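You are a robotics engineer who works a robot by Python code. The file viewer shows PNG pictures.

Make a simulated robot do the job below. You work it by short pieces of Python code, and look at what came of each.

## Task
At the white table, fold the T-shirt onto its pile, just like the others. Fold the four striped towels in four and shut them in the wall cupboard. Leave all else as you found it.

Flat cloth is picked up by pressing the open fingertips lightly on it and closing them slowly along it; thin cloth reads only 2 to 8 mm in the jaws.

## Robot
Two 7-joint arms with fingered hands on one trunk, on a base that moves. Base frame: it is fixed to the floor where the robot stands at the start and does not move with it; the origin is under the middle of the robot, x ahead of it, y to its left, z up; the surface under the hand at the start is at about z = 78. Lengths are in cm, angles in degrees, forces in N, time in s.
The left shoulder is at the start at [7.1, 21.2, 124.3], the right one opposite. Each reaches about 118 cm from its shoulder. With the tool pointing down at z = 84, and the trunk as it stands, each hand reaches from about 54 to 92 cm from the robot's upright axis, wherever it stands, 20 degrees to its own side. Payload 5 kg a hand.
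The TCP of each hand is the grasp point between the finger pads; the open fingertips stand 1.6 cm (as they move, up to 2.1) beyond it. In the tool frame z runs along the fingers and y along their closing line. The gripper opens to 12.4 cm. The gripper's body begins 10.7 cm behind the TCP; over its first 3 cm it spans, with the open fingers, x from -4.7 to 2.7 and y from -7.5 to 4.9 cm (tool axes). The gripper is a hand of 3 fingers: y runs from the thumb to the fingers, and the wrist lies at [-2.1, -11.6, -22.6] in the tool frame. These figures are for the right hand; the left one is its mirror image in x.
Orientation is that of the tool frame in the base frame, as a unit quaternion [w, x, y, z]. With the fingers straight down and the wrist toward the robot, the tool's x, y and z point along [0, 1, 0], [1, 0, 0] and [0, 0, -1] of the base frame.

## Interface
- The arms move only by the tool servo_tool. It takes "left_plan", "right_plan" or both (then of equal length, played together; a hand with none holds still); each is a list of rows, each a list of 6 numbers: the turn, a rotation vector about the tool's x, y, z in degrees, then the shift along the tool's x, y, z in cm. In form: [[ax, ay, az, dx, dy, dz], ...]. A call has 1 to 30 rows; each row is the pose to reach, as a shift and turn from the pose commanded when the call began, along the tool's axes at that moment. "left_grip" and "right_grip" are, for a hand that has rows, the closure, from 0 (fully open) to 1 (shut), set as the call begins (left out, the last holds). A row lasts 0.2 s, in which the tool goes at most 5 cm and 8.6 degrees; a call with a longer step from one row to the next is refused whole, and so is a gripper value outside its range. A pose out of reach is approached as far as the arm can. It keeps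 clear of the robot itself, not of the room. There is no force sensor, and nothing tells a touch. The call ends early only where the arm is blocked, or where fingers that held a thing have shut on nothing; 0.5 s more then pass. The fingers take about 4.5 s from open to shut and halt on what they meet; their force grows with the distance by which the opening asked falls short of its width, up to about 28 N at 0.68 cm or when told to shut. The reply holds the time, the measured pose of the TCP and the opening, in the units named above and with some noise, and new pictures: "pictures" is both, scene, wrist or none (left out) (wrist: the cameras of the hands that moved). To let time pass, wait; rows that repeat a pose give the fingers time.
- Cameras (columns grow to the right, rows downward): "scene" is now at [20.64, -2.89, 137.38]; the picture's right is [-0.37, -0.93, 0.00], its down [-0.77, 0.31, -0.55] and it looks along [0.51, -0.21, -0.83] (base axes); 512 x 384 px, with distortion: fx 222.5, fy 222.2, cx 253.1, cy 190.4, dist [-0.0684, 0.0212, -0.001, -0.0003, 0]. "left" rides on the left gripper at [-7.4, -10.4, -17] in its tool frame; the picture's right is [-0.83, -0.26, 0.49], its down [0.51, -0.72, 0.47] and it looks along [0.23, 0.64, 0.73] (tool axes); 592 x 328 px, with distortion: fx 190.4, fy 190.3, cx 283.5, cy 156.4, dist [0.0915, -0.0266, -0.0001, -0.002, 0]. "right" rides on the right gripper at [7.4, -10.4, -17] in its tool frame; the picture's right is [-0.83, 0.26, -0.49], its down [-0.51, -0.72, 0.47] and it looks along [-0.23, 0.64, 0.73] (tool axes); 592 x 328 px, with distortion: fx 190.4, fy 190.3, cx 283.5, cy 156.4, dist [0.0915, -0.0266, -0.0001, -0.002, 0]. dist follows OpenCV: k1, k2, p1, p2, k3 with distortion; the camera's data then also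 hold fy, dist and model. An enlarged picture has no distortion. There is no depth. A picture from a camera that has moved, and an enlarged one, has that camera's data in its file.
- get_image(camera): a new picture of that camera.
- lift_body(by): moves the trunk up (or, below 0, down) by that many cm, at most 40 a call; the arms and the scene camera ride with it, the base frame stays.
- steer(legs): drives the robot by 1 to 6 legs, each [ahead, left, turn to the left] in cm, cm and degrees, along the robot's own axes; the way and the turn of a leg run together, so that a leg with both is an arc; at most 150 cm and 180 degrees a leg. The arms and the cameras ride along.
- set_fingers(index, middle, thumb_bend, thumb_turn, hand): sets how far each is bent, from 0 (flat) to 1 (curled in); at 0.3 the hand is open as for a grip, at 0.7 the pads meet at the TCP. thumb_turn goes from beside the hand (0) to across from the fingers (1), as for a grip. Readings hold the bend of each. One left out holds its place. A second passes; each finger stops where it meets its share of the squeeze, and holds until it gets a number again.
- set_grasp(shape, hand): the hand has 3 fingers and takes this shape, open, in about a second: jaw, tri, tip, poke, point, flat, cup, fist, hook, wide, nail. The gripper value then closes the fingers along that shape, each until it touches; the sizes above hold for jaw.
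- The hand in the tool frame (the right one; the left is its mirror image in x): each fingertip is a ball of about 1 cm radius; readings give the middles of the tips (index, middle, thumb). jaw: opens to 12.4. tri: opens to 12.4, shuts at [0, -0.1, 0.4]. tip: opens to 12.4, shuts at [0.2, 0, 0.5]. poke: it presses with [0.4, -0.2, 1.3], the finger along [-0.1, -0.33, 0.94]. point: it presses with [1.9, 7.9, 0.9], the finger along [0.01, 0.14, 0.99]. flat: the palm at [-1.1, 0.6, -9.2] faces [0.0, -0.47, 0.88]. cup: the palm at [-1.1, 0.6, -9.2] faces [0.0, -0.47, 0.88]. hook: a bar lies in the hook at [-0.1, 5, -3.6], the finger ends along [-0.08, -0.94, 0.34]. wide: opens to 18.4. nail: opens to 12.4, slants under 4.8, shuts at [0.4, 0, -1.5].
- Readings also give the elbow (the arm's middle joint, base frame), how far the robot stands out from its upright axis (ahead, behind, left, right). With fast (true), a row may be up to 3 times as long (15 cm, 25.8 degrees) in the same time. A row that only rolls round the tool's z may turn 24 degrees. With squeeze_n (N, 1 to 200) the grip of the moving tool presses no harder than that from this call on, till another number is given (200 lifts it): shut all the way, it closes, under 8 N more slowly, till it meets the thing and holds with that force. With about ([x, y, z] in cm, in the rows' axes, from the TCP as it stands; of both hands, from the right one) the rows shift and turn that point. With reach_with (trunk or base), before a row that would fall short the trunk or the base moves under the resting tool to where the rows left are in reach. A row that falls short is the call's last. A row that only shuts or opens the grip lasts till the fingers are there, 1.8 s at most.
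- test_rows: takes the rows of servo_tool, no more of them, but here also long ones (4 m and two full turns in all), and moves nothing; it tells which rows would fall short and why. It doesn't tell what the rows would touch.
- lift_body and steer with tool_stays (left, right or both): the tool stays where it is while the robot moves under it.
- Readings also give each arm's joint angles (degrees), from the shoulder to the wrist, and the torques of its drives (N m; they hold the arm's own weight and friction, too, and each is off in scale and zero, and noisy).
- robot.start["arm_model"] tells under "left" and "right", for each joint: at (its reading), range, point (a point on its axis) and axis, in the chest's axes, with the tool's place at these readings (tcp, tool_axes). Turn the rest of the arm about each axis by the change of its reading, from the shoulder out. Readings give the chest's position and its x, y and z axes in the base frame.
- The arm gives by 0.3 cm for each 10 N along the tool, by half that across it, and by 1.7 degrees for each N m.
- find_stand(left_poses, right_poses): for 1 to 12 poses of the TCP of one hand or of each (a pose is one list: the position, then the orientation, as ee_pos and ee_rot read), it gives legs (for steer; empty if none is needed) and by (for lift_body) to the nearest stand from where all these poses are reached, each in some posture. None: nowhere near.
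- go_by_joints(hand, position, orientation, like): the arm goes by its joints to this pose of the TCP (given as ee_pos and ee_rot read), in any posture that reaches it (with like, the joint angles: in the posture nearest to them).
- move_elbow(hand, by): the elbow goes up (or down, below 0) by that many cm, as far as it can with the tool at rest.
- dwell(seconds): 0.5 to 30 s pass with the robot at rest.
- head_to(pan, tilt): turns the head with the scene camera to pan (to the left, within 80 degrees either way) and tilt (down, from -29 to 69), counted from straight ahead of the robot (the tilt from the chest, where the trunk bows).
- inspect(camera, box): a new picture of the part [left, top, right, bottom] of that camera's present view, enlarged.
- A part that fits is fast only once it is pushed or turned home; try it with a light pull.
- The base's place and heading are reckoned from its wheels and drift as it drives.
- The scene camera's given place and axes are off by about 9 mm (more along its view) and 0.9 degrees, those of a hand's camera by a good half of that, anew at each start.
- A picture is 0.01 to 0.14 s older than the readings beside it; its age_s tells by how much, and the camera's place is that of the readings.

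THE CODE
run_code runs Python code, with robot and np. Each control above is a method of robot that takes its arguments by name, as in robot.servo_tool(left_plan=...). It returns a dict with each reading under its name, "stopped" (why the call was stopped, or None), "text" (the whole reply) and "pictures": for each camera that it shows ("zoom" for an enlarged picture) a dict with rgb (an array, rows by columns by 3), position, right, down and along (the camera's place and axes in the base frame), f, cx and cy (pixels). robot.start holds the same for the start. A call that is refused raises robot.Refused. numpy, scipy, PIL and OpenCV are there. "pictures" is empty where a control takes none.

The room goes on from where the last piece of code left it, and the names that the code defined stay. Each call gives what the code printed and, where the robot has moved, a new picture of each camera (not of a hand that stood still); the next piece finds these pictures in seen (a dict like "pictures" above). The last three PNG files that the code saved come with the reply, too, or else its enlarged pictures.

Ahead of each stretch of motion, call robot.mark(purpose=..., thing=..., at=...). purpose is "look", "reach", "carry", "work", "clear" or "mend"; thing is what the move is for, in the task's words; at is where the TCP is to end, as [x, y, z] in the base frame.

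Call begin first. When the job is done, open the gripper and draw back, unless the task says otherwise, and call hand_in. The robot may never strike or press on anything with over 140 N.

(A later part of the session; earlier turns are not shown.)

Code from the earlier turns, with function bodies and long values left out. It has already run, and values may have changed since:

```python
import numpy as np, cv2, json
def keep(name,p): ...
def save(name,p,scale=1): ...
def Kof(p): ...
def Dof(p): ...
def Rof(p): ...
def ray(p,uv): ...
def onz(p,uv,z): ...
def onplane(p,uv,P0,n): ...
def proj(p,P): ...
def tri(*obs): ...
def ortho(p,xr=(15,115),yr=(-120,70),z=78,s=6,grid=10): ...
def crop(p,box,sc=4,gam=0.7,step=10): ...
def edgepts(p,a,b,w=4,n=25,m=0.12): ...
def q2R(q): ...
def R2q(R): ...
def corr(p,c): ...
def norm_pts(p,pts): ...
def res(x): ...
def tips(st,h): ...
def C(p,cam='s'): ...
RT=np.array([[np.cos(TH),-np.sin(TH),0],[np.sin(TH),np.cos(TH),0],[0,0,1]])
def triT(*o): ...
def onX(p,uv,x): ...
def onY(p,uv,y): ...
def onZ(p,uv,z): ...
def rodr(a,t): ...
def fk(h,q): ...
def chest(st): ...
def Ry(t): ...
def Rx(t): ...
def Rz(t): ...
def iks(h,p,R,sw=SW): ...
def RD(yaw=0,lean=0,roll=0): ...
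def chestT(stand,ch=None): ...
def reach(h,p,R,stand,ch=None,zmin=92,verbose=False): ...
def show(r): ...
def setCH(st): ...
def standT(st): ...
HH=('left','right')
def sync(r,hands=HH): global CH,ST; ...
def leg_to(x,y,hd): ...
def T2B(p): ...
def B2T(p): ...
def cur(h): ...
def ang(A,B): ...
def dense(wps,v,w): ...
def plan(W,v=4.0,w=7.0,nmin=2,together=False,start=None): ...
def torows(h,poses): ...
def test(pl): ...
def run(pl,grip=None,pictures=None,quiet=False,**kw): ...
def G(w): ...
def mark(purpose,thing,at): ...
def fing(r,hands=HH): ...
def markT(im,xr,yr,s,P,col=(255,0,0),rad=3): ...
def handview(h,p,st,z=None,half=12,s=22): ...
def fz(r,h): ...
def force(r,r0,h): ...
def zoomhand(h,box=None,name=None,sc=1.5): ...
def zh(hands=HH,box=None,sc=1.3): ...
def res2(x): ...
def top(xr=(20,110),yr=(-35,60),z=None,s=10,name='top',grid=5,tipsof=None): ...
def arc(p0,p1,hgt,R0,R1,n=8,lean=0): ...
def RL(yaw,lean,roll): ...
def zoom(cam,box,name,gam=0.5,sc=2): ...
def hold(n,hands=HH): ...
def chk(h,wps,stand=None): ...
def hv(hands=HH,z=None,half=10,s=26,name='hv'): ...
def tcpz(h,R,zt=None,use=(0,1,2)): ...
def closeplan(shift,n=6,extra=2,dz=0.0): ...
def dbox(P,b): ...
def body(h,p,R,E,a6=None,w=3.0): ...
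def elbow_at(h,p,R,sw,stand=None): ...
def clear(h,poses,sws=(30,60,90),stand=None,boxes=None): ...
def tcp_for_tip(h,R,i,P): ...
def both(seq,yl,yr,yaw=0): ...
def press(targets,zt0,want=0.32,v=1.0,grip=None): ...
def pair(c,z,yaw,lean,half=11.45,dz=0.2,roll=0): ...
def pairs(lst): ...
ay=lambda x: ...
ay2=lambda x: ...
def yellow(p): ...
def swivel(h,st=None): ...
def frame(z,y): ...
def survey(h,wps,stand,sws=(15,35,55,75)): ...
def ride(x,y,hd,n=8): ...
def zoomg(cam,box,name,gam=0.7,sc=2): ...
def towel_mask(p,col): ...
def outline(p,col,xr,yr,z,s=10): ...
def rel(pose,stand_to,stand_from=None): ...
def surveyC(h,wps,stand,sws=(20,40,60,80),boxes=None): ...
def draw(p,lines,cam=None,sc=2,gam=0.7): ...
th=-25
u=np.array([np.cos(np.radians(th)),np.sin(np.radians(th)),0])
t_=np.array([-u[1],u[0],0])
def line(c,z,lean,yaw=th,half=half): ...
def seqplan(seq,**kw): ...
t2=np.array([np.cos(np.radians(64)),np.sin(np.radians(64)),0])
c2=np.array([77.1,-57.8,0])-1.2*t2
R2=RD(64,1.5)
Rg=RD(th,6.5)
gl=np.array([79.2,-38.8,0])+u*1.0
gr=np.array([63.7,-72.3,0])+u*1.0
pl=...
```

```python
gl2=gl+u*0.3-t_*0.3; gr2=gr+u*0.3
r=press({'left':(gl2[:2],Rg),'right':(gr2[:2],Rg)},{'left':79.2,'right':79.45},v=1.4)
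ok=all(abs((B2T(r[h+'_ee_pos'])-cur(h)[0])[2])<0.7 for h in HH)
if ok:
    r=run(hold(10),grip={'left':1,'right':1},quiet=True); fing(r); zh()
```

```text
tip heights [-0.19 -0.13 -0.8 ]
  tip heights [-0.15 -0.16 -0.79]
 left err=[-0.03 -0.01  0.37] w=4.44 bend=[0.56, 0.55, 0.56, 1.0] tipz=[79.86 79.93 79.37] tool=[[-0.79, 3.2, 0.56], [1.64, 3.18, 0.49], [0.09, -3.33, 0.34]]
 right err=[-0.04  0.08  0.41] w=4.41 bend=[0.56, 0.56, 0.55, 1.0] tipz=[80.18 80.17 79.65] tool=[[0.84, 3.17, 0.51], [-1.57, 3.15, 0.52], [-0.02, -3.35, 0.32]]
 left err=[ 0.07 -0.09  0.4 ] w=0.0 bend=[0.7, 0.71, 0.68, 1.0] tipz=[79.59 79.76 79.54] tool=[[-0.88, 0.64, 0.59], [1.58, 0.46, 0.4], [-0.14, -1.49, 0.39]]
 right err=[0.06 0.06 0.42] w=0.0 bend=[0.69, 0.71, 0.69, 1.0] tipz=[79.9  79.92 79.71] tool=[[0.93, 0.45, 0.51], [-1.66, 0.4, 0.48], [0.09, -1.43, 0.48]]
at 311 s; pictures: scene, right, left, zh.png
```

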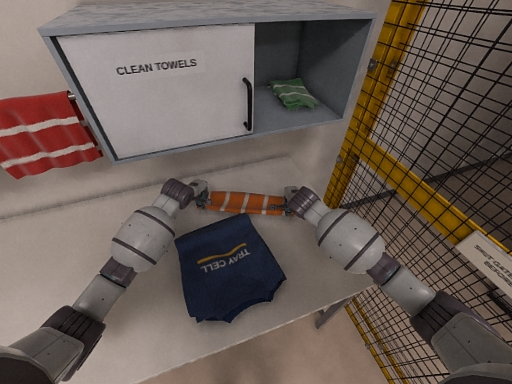

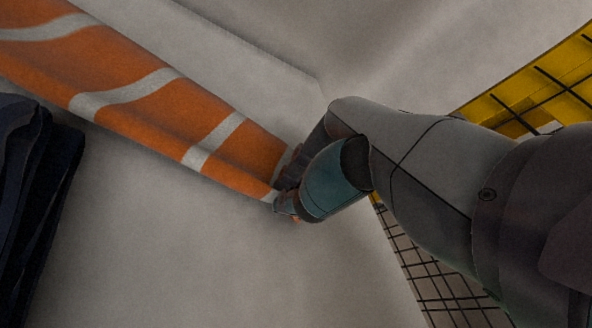

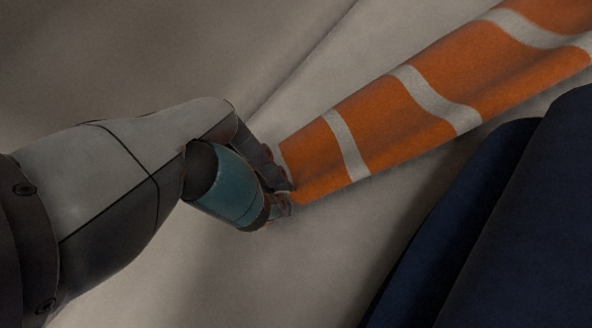

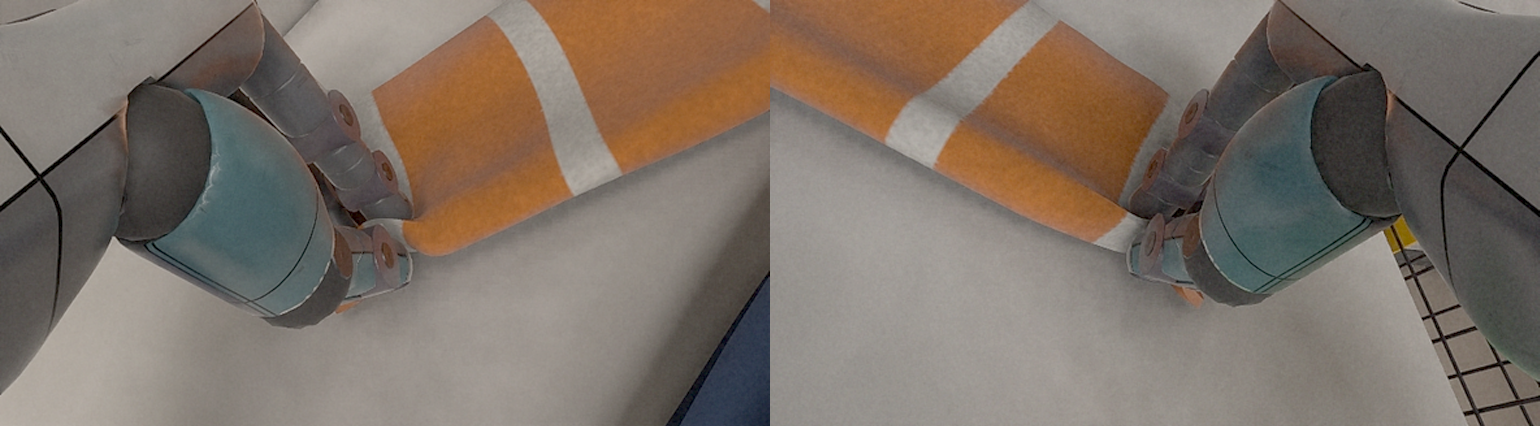

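```python
cM=(gl2+gr2)/2; half=np.linalg.norm(gl2-gr2)/2+0.1; print(cM,half)
seq=[line(cM+u*1.5,84,10,th,half),line(cM+u*7,90.5,22,th,half),line(cM+u*16.5,93.6,28,th,half)]
pl=seqplan(seq,v=2.6,w=5); print(len(pl['left']),'every row' in test(pl)['text']); clear('left',pl['left'],(20,40,60)); clear('right',pl['right'],(30,55,80))
r=run(pl); fing(r); print(swivel('left'),swivel('right'))
zoomg('left',[250,40,592,300],'z1'); zoomg('right',[0,30,340,328],'z2'); zoomg('scene',[190,140,310,210],'z3')
```

```text
[ 72.56 -56.24   0.  ] 18.406029496086628
10 rows; every row is in reach
left fingertips at the last pose, as now bent (base frame): [[77.9, -73.2, 93.3], [79.4, -71.2, 93.4], [77.0, -71.3, 92.5]]
right fingertips at the last pose, as now bent (base frame): [[54.6, -99.3, 93.4], [52.8, -101.1, 93.3], [52.7, -98.7, 92.4]]
10 True
left {('cupboard', 20): (2.9, 8, 7), ('wall', 20): (4.5, 9, 5), ('table', 20): (5.3, 0, 6), ('pile', 20): (4.1, 0, 12), ('cupboard', 40): (2.1, 8, 7), ('wall', 40): (4.5, 9, 5), ('table', 40): (5.3, 0, 6), ('cupboard', 60): (-0.1, 9, 12), ('wall', 60): (4.5, 9, 5), ('table', 60): (5.3, 0, 6)}
right {('cupboard', 30): (5.3, 9, 9), ('table', 30): (5.4, 0, 6), ('cupboard', 55): (4.4, 9, 9), ('table', 55): (5.4, 0, 6), ('cupboard', 80): (3.8, 9, 9), ('table', 80): (5.4, 0, 6), ('fence', 80): (1.7, 3, 16)}
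t=313.9 stopped=None base=[-5.21, -32.79, -38.5] chest=[-6.06, -31.85, 137.65] bow=8.3 travel=[-55.7, 0.7]
 left: T[ 95.38 -46.64  93.62] w=0.0 elbowT[ 43.  -9. 100.] q=[39.4, 19.7, -22.2, 81.8, 7.9, -42.3, 22.3] tq=[35.44, 9.11, 9.97, 19.79, -0.39, 1.66, 0.31]
 right: T[ 79.82 -79.98  93.67] w=0.0 elbowT[ 17. -81. 104.] q=[45.4, 26.7, -42.6, 86.1, -4.1, -50.7, 53.2] tq=[34.54, 6.01, 14.06, 12.67, -0.79, 0.7, -0.03]
 left err=[ 0.08 -0.11  0.02] w=0.0 bend=[0.69, 0.71, 0.69, 1.0] tipz=[93.37 93.48 92.59] tool=[[-1.01, 0.36, 0.48], [1.62, 0.36, 0.34], [0.04, -1.49, 0.38]]
 right err=[ 0.08 -0.09  0.07] w=0.0 bend=[0.68, 0.71, 0.69, 1.0] tipz=[93.34 93.37 92.63] tool=[[0.92, 0.53, 0.66], [-1.52, 0.47, 0.58], [0.05, -1.45, 0.41]]
31.0 46.0
at 315 s; pictures: scene, right, left, z1.png, z2.png, z3.png
```

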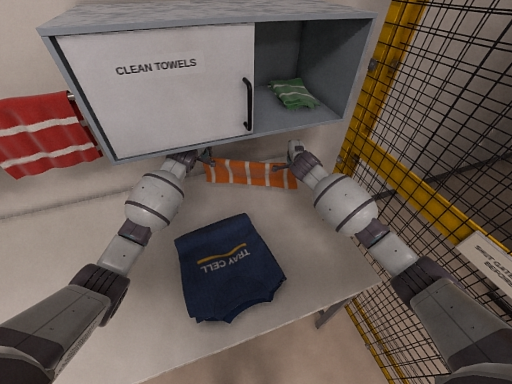

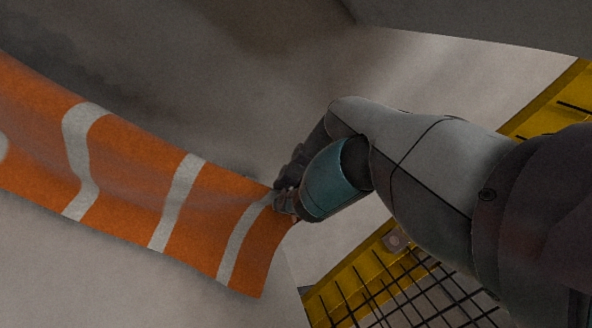

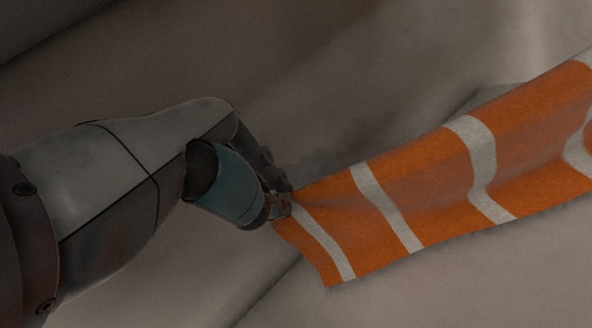

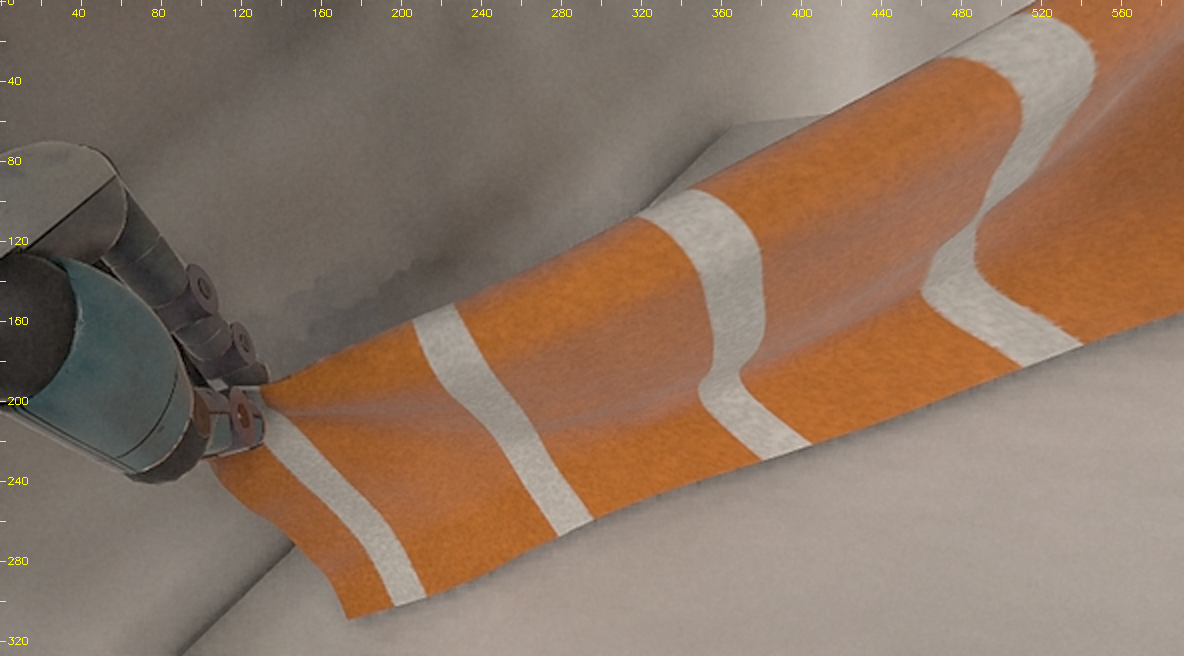

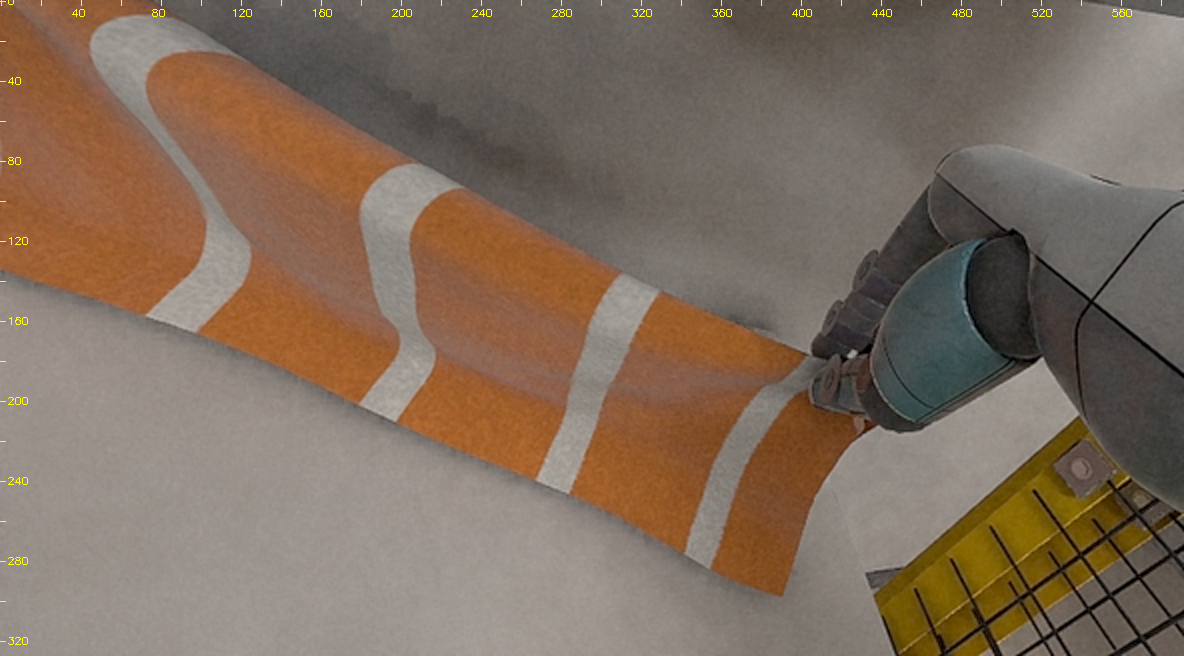

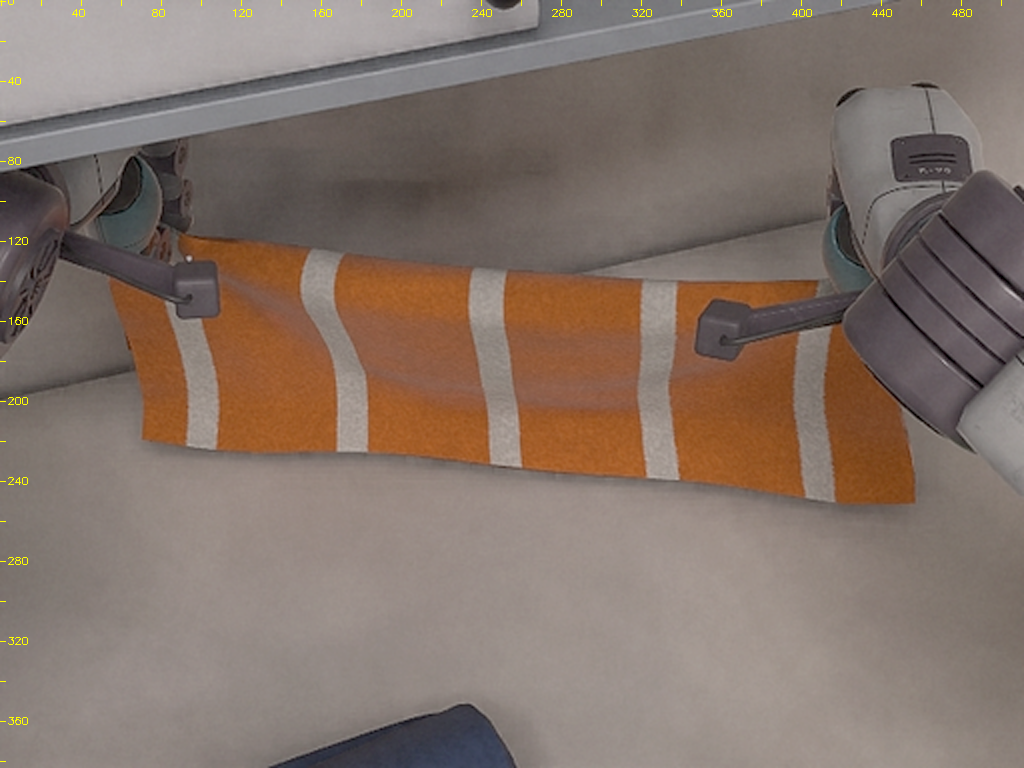

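```python
pa=C(robot.inspect(camera='scene',box=[190,140,310,210])['pictures']['zoom'])
pL_=C(robot.inspect(camera='left',box=[250,40,592,300])['pictures']['zoom'],'left')
pR_=C(robot.inspect(camera='right',box=[0,30,340,328])['pictures']['zoom'],'right')
def uz(P): P=np.array(P); return f"u={(P-cM)@u:.1f} t={(P-cM)@t_:.1f} z={P[2]:.1f}"
for nm,o in [('near L corner',((pa,(71.5,219)),(pL_,(173.5,309)))),('near R corner',((pa,(457,251)),(pR_,(391,297.5)))),('near mid edge',((pa,(252,233)),(pL_,(393,226)),(pR_,(188,207)))),('near s2',((pa,(176,226)),(pL_,(287,264)),(pR_,(85,161)))),('near s4',((pa,(331,240)),(pR_,(276,243))))]:
    P,e=triT(*o); print(nm,P,uz(P),e)
print('far L corner', [uz(onZ(pa,(63,174),z)) for z in (80,82,84,86)])
print('top mid',[uz(onZ(pa,(243,134),z)) for z in (89,90,91,92)])
zoomg('scene',[196,155,226,190],'z1'); zoomg('scene',[280,160,310,195],'z2')
```

```text
near L corner [ 95.8 -43.8  78.1] u=15.8 t=21.1 z=78.1 [0.01, 0.01]
near R corner [ 75.1 -82.8  79.8] u=13.5 t=-23.0 z=79.8 [0.22, 0.22]
near mid edge [ 86.9 -63.   78. ] u=15.9 t=-0.1 z=78.0 [0.21, 0.13, 0.21]
near s2 [ 90.9 -55.   78.2] u=16.1 t=8.9 z=78.2 [0.18, 0.15, 0.33]
near s4 [ 84.2 -71.7  76.4] u=17.1 t=-9.1 z=76.4 [0.07, 0.07]
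far L corner ['u=21.4 t=23.2 z=80.0', 'u=19.2 t=22.3 z=82.0', 'u=17.0 t=21.5 z=84.0', 'u=14.7 t=20.7 z=86.0']
top mid ['u=19.9 t=1.5 z=89.0', 'u=18.6 t=1.3 z=90.0', 'u=17.4 t=1.2 z=91.0', 'u=16.1 t=1.1 z=92.0']
at 315 s; pictures: z1.png, z2.png
```

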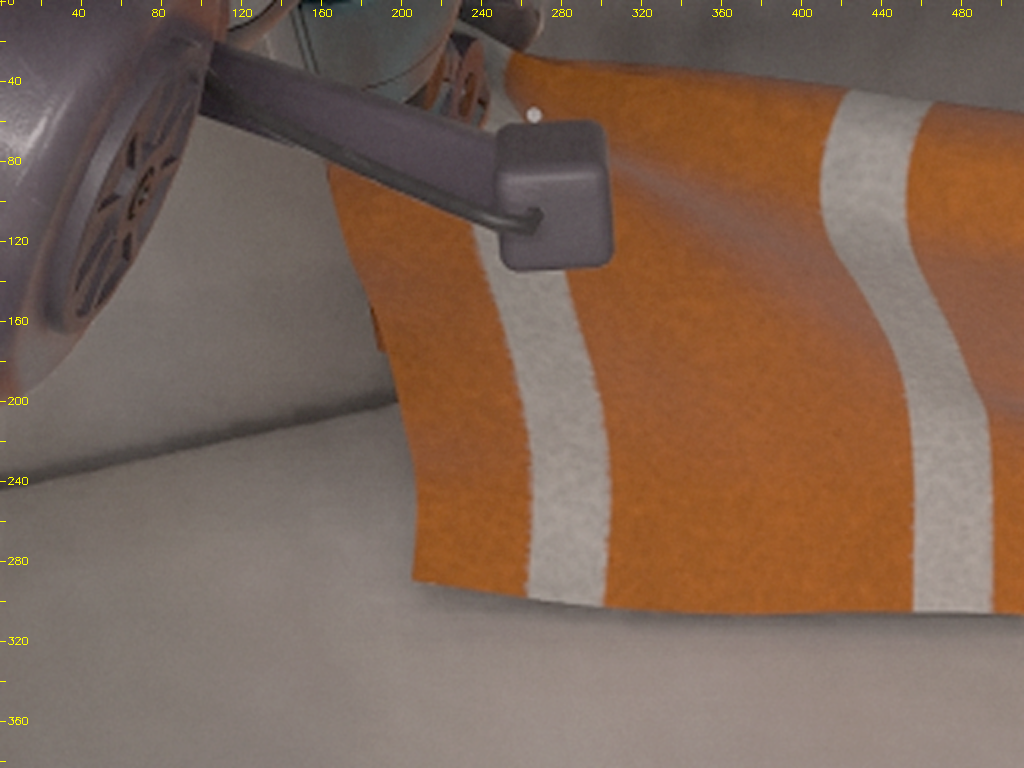

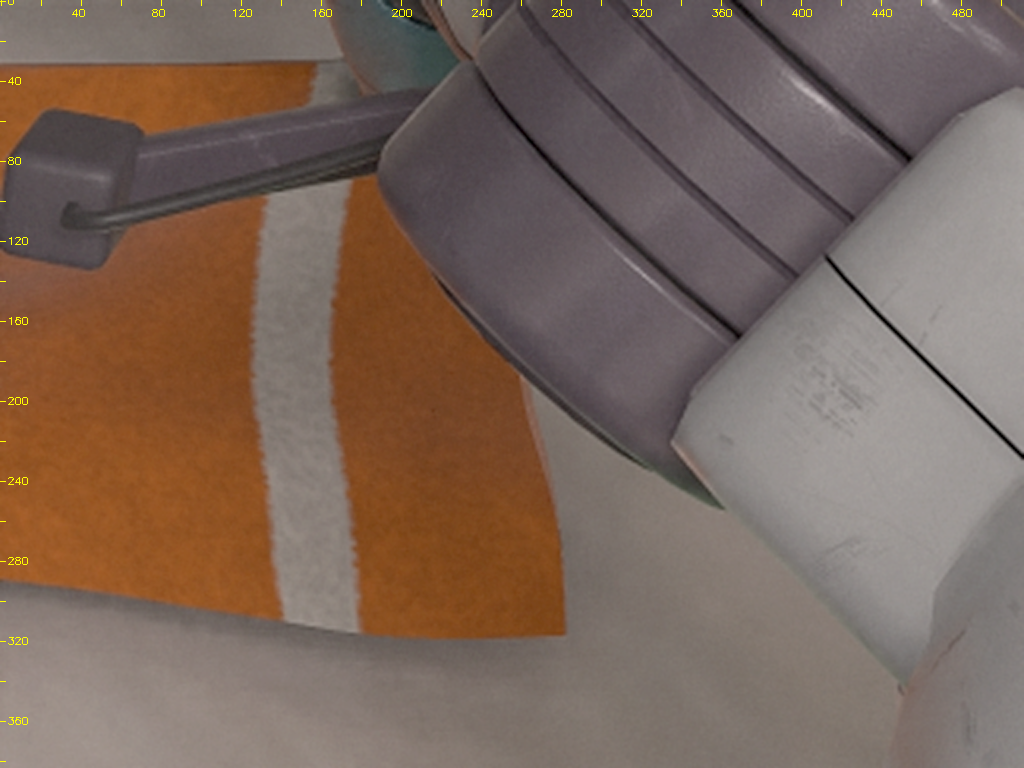

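```python
half+=0.15; cF=cM+np.array([0,-2.5,0])
seq=[line(cM+u*17.3+[0,-1,0],96.5,37,th,half),line(cF+u*17.3,98.2,42,th,half)]
pl=seqplan(seq,v=1.8,w=5); clear('left',pl['left'],(20,35,50)); clear('right',pl['right'],(30,55,80))
seq=[line(cF+u*13.5,96.4,38,th,half),line(cF+u*9,93,32,th,half)]
p2=seqplan(seq,v=2.0,w=5,start={h:pl[h][-1] for h in HH}); pl={h:pl[h]+p2[h] for h in HH}
print(len(pl['left']),'every row' in test(pl)['text'])
r=run(pl); fing(r); print(swivel('left'),swivel('right'))
zoomg('left',[250,40,592,328],'z1'); zoomg('right',[0,30,340,328],'z2'); zoomg('scene',[190,140,310,210],'z3')
```

```text
left {('cupboard', 20): (3.0, 0, 7), ('wall', 20): (4.5, 1, 5), ('cupboard', 35): (2.4, 1, 7), ('wall', 35): (4.5, 1, 5), ('cupboard', 50): (1.6, 0, 12), ('wall', 50): (4.5, 1, 5)}
right {('cupboard', 30): (5.0, 4, 1), ('cupboard', 55): (4.6, 0, 9), ('cupboard', 80): (4.0, 0, 9), ('fence', 80): (2.7, 4, 16)}
11 rows; every row is in reach
left fingertips at the last pose, as now bent (base frame): [[71.5, -70.5, 92.8], [73.1, -68.4, 92.8], [70.9, -68.7, 91.9]]
right fingertips at the last pose, as now bent (base frame): [[48.2, -96.8, 92.8], [46.5, -98.5, 92.8], [46.3, -96.2, 91.9]]
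11 True
t=318.3 stopped=None base=[-5.21, -32.79, -38.5] chest=[-6.01, -31.86, 137.64] bow=8.4 travel=[-55.7, 0.7]
 left: T[ 88.57 -45.81  93.07] w=0.0 elbowT[37. -7. 96.] q=[29.6, 19.7, -19.6, 93.7, 1.3, -41.7, 25.4] tq=[30.13, 10.49, 8.05, 20.0, -0.48, 1.41, 0.34]
 right: T[ 72.89 -79.36  93.07] w=0.0 elbowT[  9. -83. 102.] q=[36.8, 32.1, -40.7, 97.5, -11.3, -50.8, 58.2] tq=[29.85, 9.47, 13.58, 12.9, -0.87, 0.37, -0.07]
 left err=[ 0.01 -0.09  0.07] w=0.0 bend=[0.69, 0.71, 0.69, 1.0] tipz=[92.86 92.97 91.8 ] tool=[[-1.01, 0.36, 0.48], [1.62, 0.36, 0.34], [-0.12, -1.48, 0.57]]
 right err=[ 0.01 -0.01  0.07] w=0.0 bend=[0.68, 0.71, 0.69, 1.0] tipz=[92.79 92.83 91.95] tool=[[0.92, 0.53, 0.66], [-1.52, 0.47, 0.58], [0.05, -1.45, 0.41]]
29.0 48.0
at 318 s; pictures: scene, right, left, z1.png, z2.png, z3.png
```

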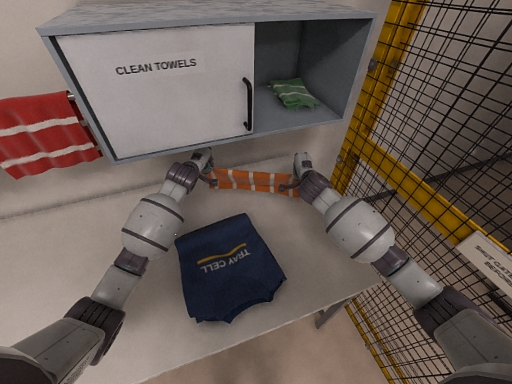

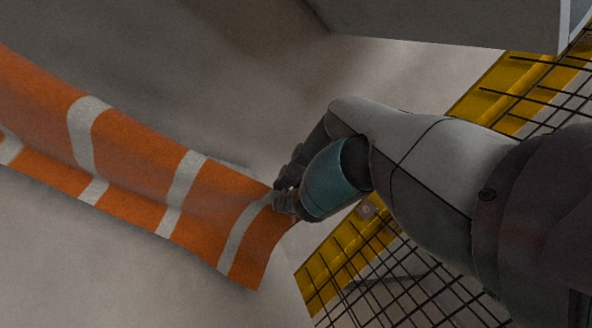

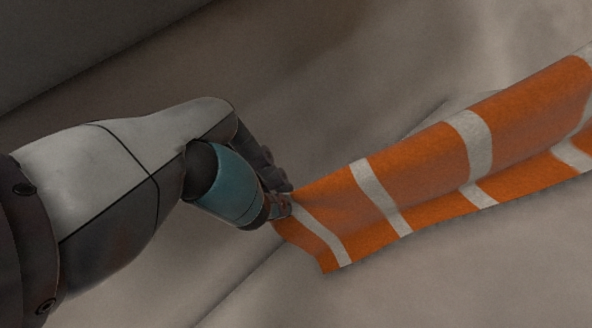

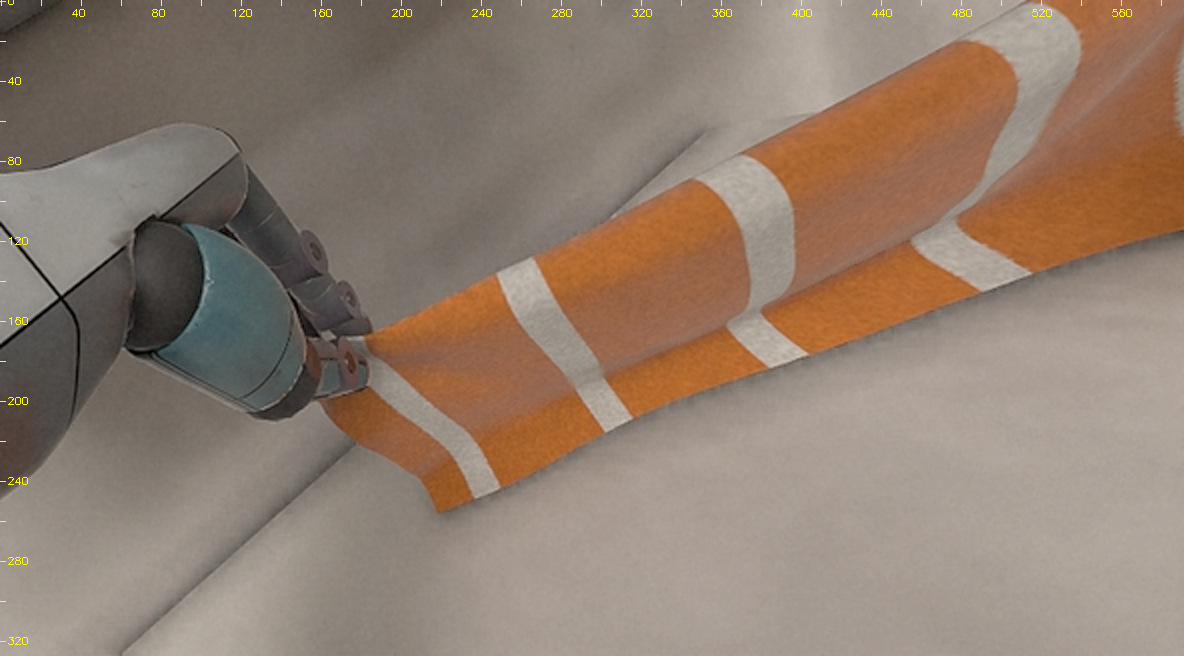

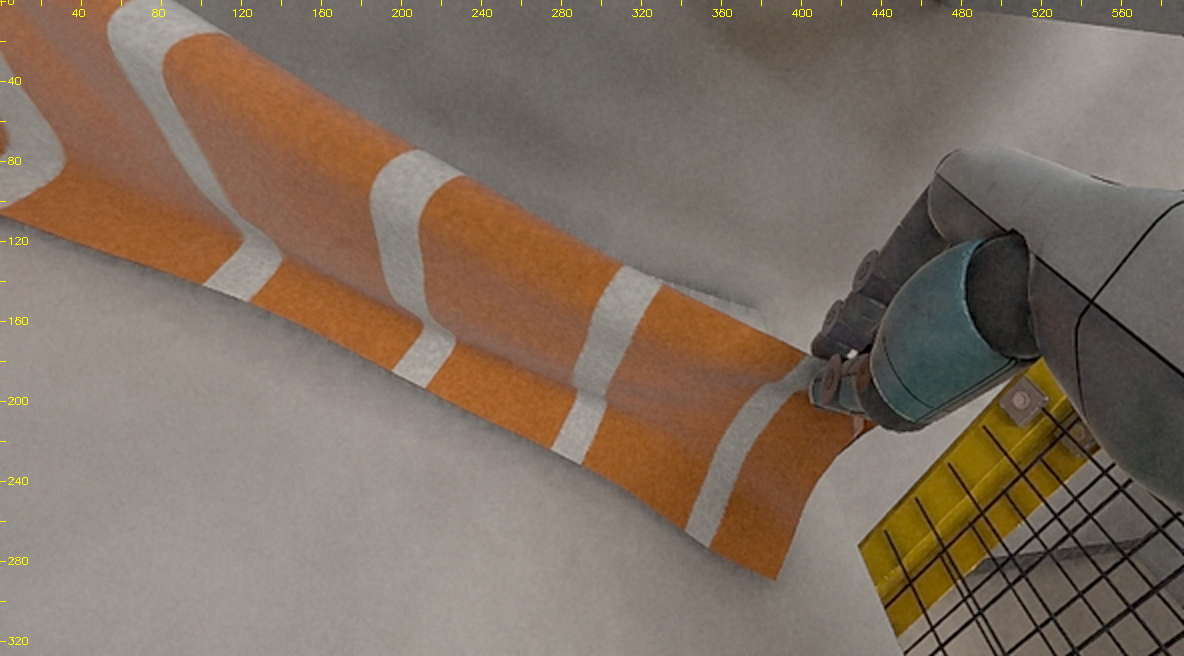

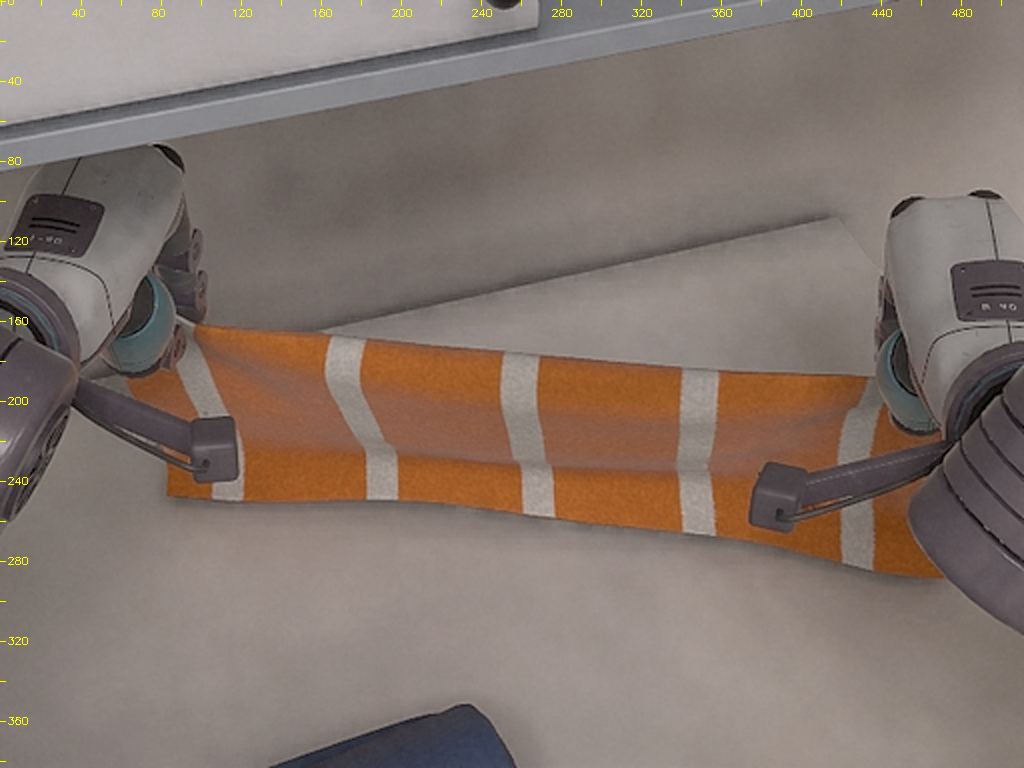

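```python
seq=[line(cF+u*5.5,94.6,31,th,half),line(cF-u*0.5,94.3,28,th,half)]
pl=seqplan(seq,v=2.2,w=5); clear('left',pl['left'],(20,35,50)); clear('right',pl['right'],(30,55,80))
print(len(pl['left']),'every row' in test(pl)['text'])
r=run(pl); fing(r); print(swivel('left'),swivel('right'))
zoomg('left',[250,40,592,328],'z1'); zoomg('right',[0,30,340,328],'z2'); zoomg('scene',[190,150,310,220],'z3')
```

```text
left {('cupboard', 20): (2.6, 3, 7), ('cupboard', 35): (1.9, 3, 7), ('cupboard', 50): (1.3, 3, 7)}
right {('fence', 80): (-0.7, 5, 16)}
6 rows; every row is in reach
left fingertips at the last pose, as now bent (base frame): [[64.4, -64.1, 94.1], [66.0, -62.1, 94.1], [63.7, -62.3, 93.2]]
right fingertips at the last pose, as now bent (base frame): [[41.1, -90.5, 94.0], [39.4, -92.2, 94.1], [39.2, -89.9, 93.3]]
6 True
t=320.1 stopped=None base=[-5.2, -32.8, -38.5] chest=[-5.98, -31.84, 137.66] bow=8.3 travel=[-55.7, 0.7]
 left: T[ 80.   -41.79  94.35] w=0.0 elbowT[32. -1. 95.] q=[21.2, 23.5, -17.7, 108.9, 2.9, -51.6, 25.9] tq=[23.51, 11.99, 8.57, 19.38, -0.59, 1.32, 0.24]
 right: T[ 64.31 -75.37  94.35] w=0.0 elbowT[  4. -84. 102.] q=[30.4, 37.1, -39.7, 112.2, -8.4, -60.5, 57.8] tq=[23.83, 10.8, 13.36, 13.36, -1.13, 0.4, -0.1]
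 left err=[ 0.05 -0.09  0.05] w=0.0 bend=[0.69, 0.71, 0.69, 1.0] tipz=[94.12 94.22 93.31] tool=[[-0.92, 0.49, 0.53], [1.62, 0.36, 0.34], [-0.04, -1.46, 0.4]]
 right err=[ 0.04 -0.03  0.05] w=0.0 bend=[0.68, 0.71, 0.69, 1.0] tipz=[94.02 94.05 93.31] tool=[[0.92, 0.53, 0.66], [-1.52, 0.47, 0.58], [0.05, -1.45, 0.41]]
31.0 49.0
at 323 s; pictures: scene, right, left, z1.png, z2.png, z3.png
```

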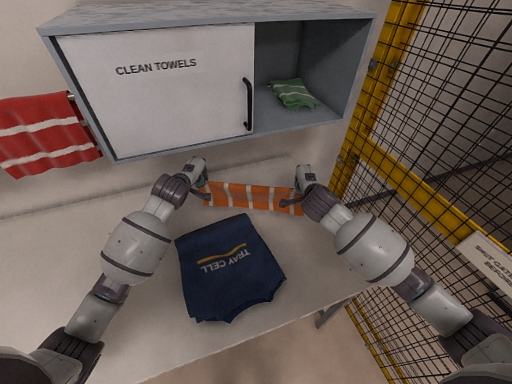

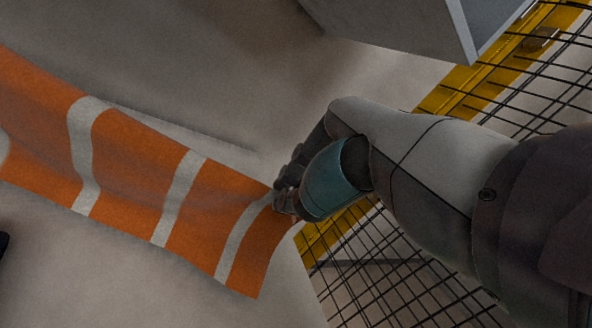

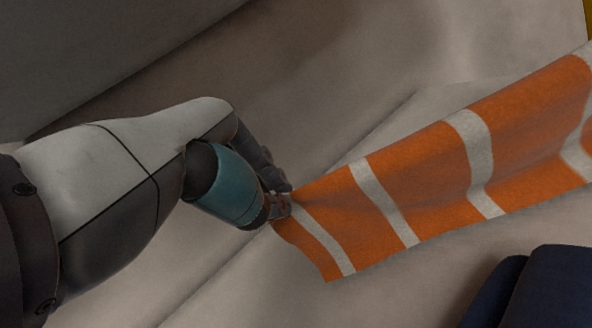

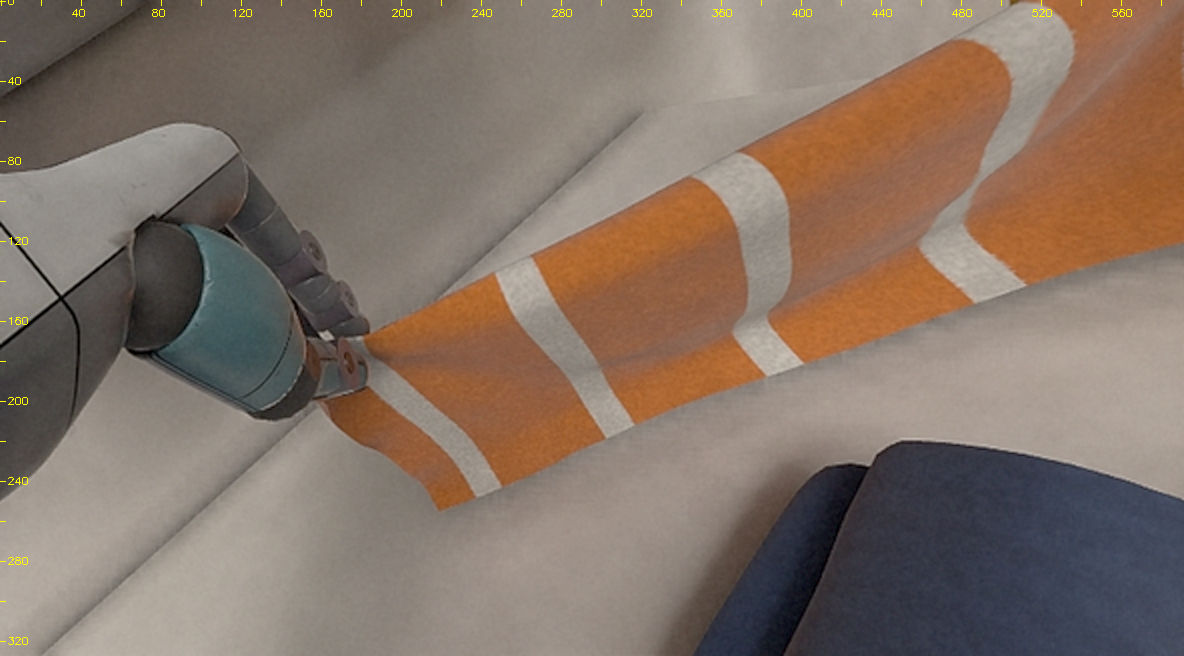

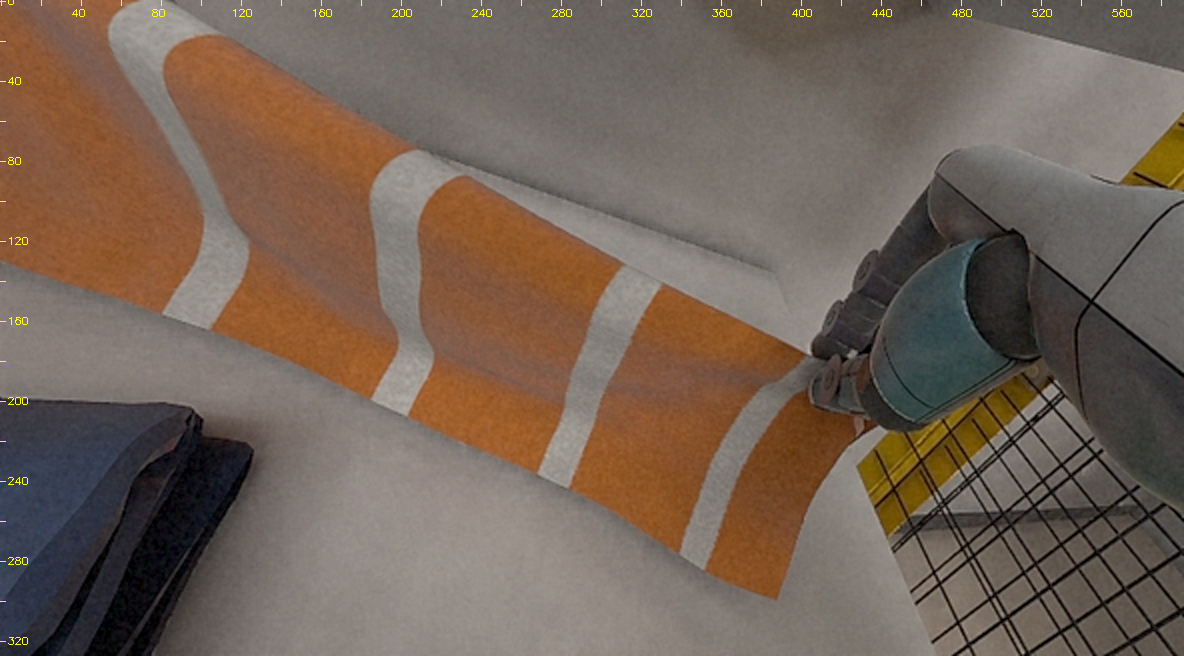

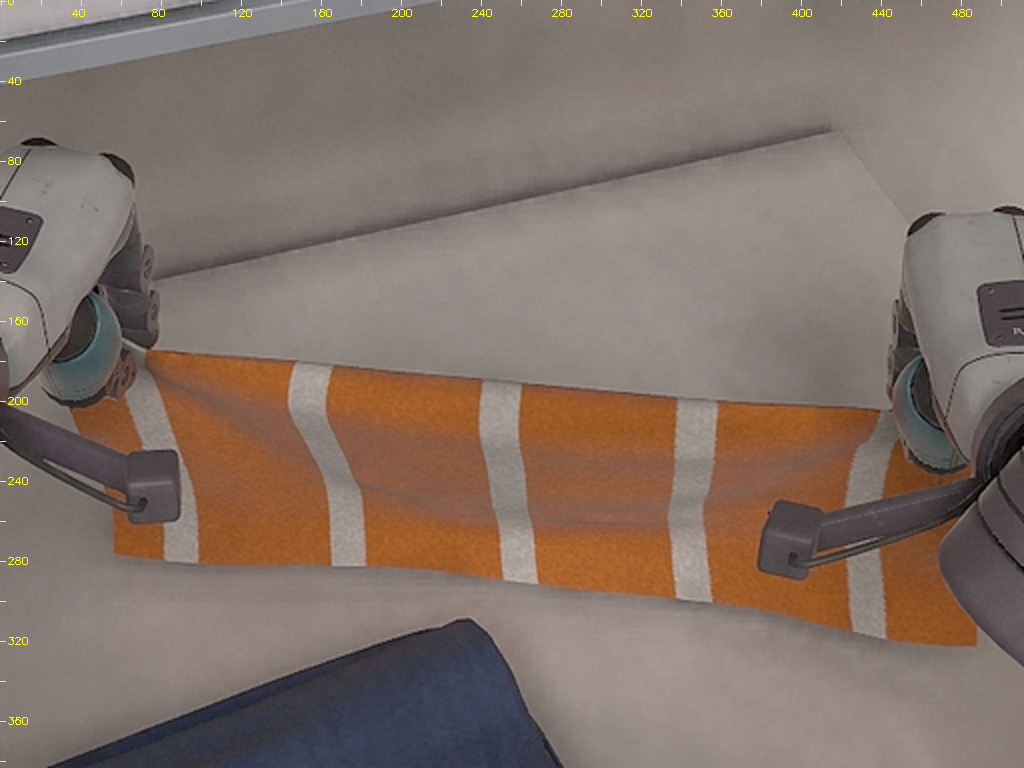

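```python
pa=C(robot.inspect(camera='scene',box=[190,150,310,220])['pictures']['zoom'])
pL_=C(robot.inspect(camera='left',box=[250,40,592,328])['pictures']['zoom'],'left')
pR_=C(robot.inspect(camera='right',box=[0,30,340,328])['pictures']['zoom'],'right')
def uz(P): P=np.array(P); return f"u={(P-cF)@u:.1f} t={(P-cF)@t_:.1f} z={P[2]:.1f}"
for nm,o in [('near L corner',((pa,(57,276)),(pL_,(220,255)))),('near R corner',((pa,(488,322)),(pR_,(388,299)))),('near mid edge',((pa,(260,290)),(pL_,(391,184)),(pR_,(194,203)))),('s2',((pa,(174,283)),(pL_,(309,215)),(pR_,(93,160)))),('s4',((pa,(346,300)),(pL_,(499,146)),(pR_,(276,240)))),('crease mid',((pL_,(376,162)),(pR_,(208,177)))),('top mid',((pL_,(362,82)),(pR_,(222,79))))]:
    P,e=triT(*o); print(nm,P,uz(P),e)
P0,_=triT((pL_,(391,184)),(pR_,(194,203)))
for uv in [(362,82),(378,95),(385,115),(385,140),(383,153),(376,163),(381,173),(391,184)]: print(uz(B2T(onplane(pL_,uv,T2B(P0),RT@t_))))
```

```text
near L corner [ 92.1 -39.5  66.3] u=9.6 t=25.7 z=66.3 [0.16, 0.16]
near R corner [ 59.4 -77.5  81. ] u=-4.0 t=-22.6 z=81.0 [0.17, 0.17]
near mid edge [ 72.9 -58.8  78.2] u=0.3 t=0.1 z=78.2 [0.32, 0.62, 0.3]
s2 [ 76.5 -50.6  78.8] u=0.1 t=9.0 z=78.8 [0.45, 0.73, 0.28]
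s4 [ 68.5 -66.8  78.3] u=-0.3 t=-9.0 z=78.3 [0.35, 0.54, 0.26]
crease mid [ 74.1 -59.2  81.1] u=1.6 t=0.2 z=81.1 [0.32, 0.32]
top mid [ 72.7 -58.1  92.9] u=-0.1 t=0.6 z=92.9 [0.37, 0.37]
u=0.6 t=0.0 z=92.0
u=-0.8 t=0.0 z=91.1
u=-0.9 t=0.0 z=89.0
u=-0.1 t=0.0 z=85.7
u=0.6 t=0.0 z=83.4
u=2.2 t=0.0 z=80.7
u=1.9 t=0.0 z=79.4
u=0.9 t=0.0 z=78.6
at 323 s; pictures: 477_zoom.png, 478_zoom.png, 479_zoom.png
```

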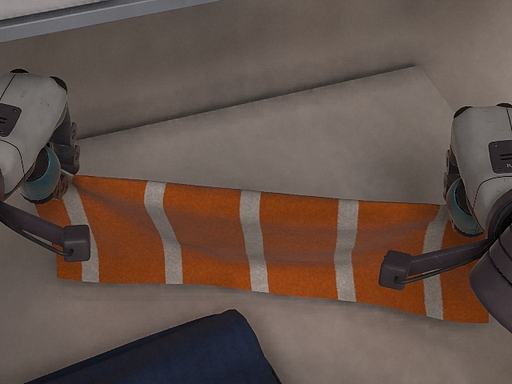

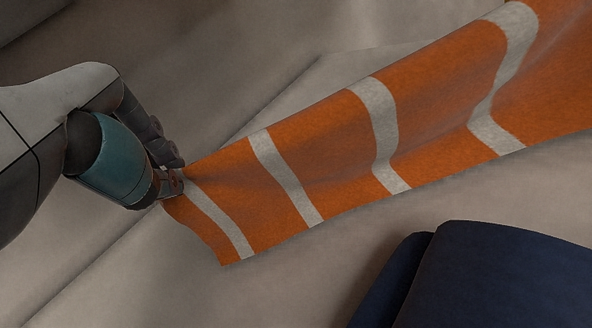

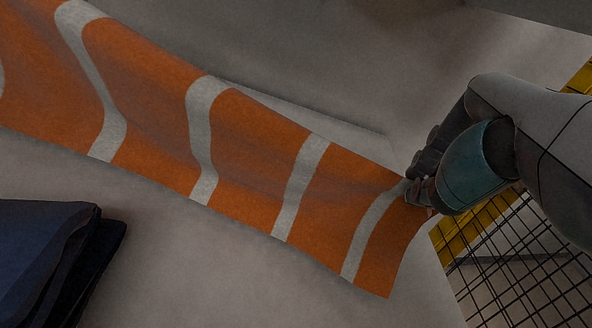

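```python
seq=[line(cF+u*2.5,96.8,36,th,half),line(cF+u*9,97.3,38,th,half),line(cF+u*17.3,97.3,38,th,half)]
pl=seqplan(seq,v=2.5,w=5); clear('left',pl['left'],(20,35,50)); clear('right',pl['right'],(30,55,80))
r=run(pl); fing(r); print(swivel('left'),swivel('right'))
zoomg('left',[250,40,592,328],'z1'); zoomg('right',[0,30,340,328],'z2'); zoomg('scene',[190,140,310,210],'z3')
```

```text
left {('cupboard', 20): (2.6, 3, 7), ('wall', 20): (4.9, 8, 5), ('cupboard', 35): (1.8, 3, 7), ('wall', 35): (4.9, 8, 5), ('cupboard', 50): (1.2, 3, 7), ('wall', 50): (4.9, 8, 5)}
right {('cupboard', 30): (5.4, 4, 1), ('cupboard', 55): (5.4, 4, 1), ('cupboard', 80): (5.0, 8, 9), ('fence', 80): (-0.7, 0, 16)}
t=325.5 stopped=None base=[-5.21, -32.79, -38.5] chest=[-6.0, -31.81, 137.64] bow=8.4 travel=[-55.7, 0.7]
 left: T[ 96.1  -49.28  97.33] w=0.0 elbowT[ 42. -11.  99.] q=[38.3, 16.7, -20.3, 82.9, -0.5, -34.3, 25.2] tq=[35.16, 8.47, 8.94, 20.36, -0.56, 1.59, 0.34]
 right: T[ 80.39 -82.9   97.26] w=0.0 elbowT[ 15. -82. 104.] q=[43.9, 28.3, -40.5, 87.3, -14.0, -43.9, 59.1] tq=[34.26, 8.94, 14.29, 13.12, -0.9, 0.62, -0.04]
 left err=[ 0.01 -0.06  0.03] w=0.0 bend=[0.69, 0.71, 0.69, 1.0] tipz=[97.25 97.28 96.12] tool=[[-0.88, 0.52, 0.5], [1.62, 0.36, 0.34], [-0.04, -1.46, 0.4]]
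 right err=[-0.01 -0.04 -0.04] w=0.0 bend=[0.68, 0.71, 0.69, 1.0] tipz=[97.07 97.08 96.1 ] tool=[[0.92, 0.53, 0.66], [-1.52, 0.47, 0.58], [0.16, -1.38, 0.4]]
26.0 47.0
at 327 s; pictures: scene, right, left, z1.png, z2.png, z3.png
```

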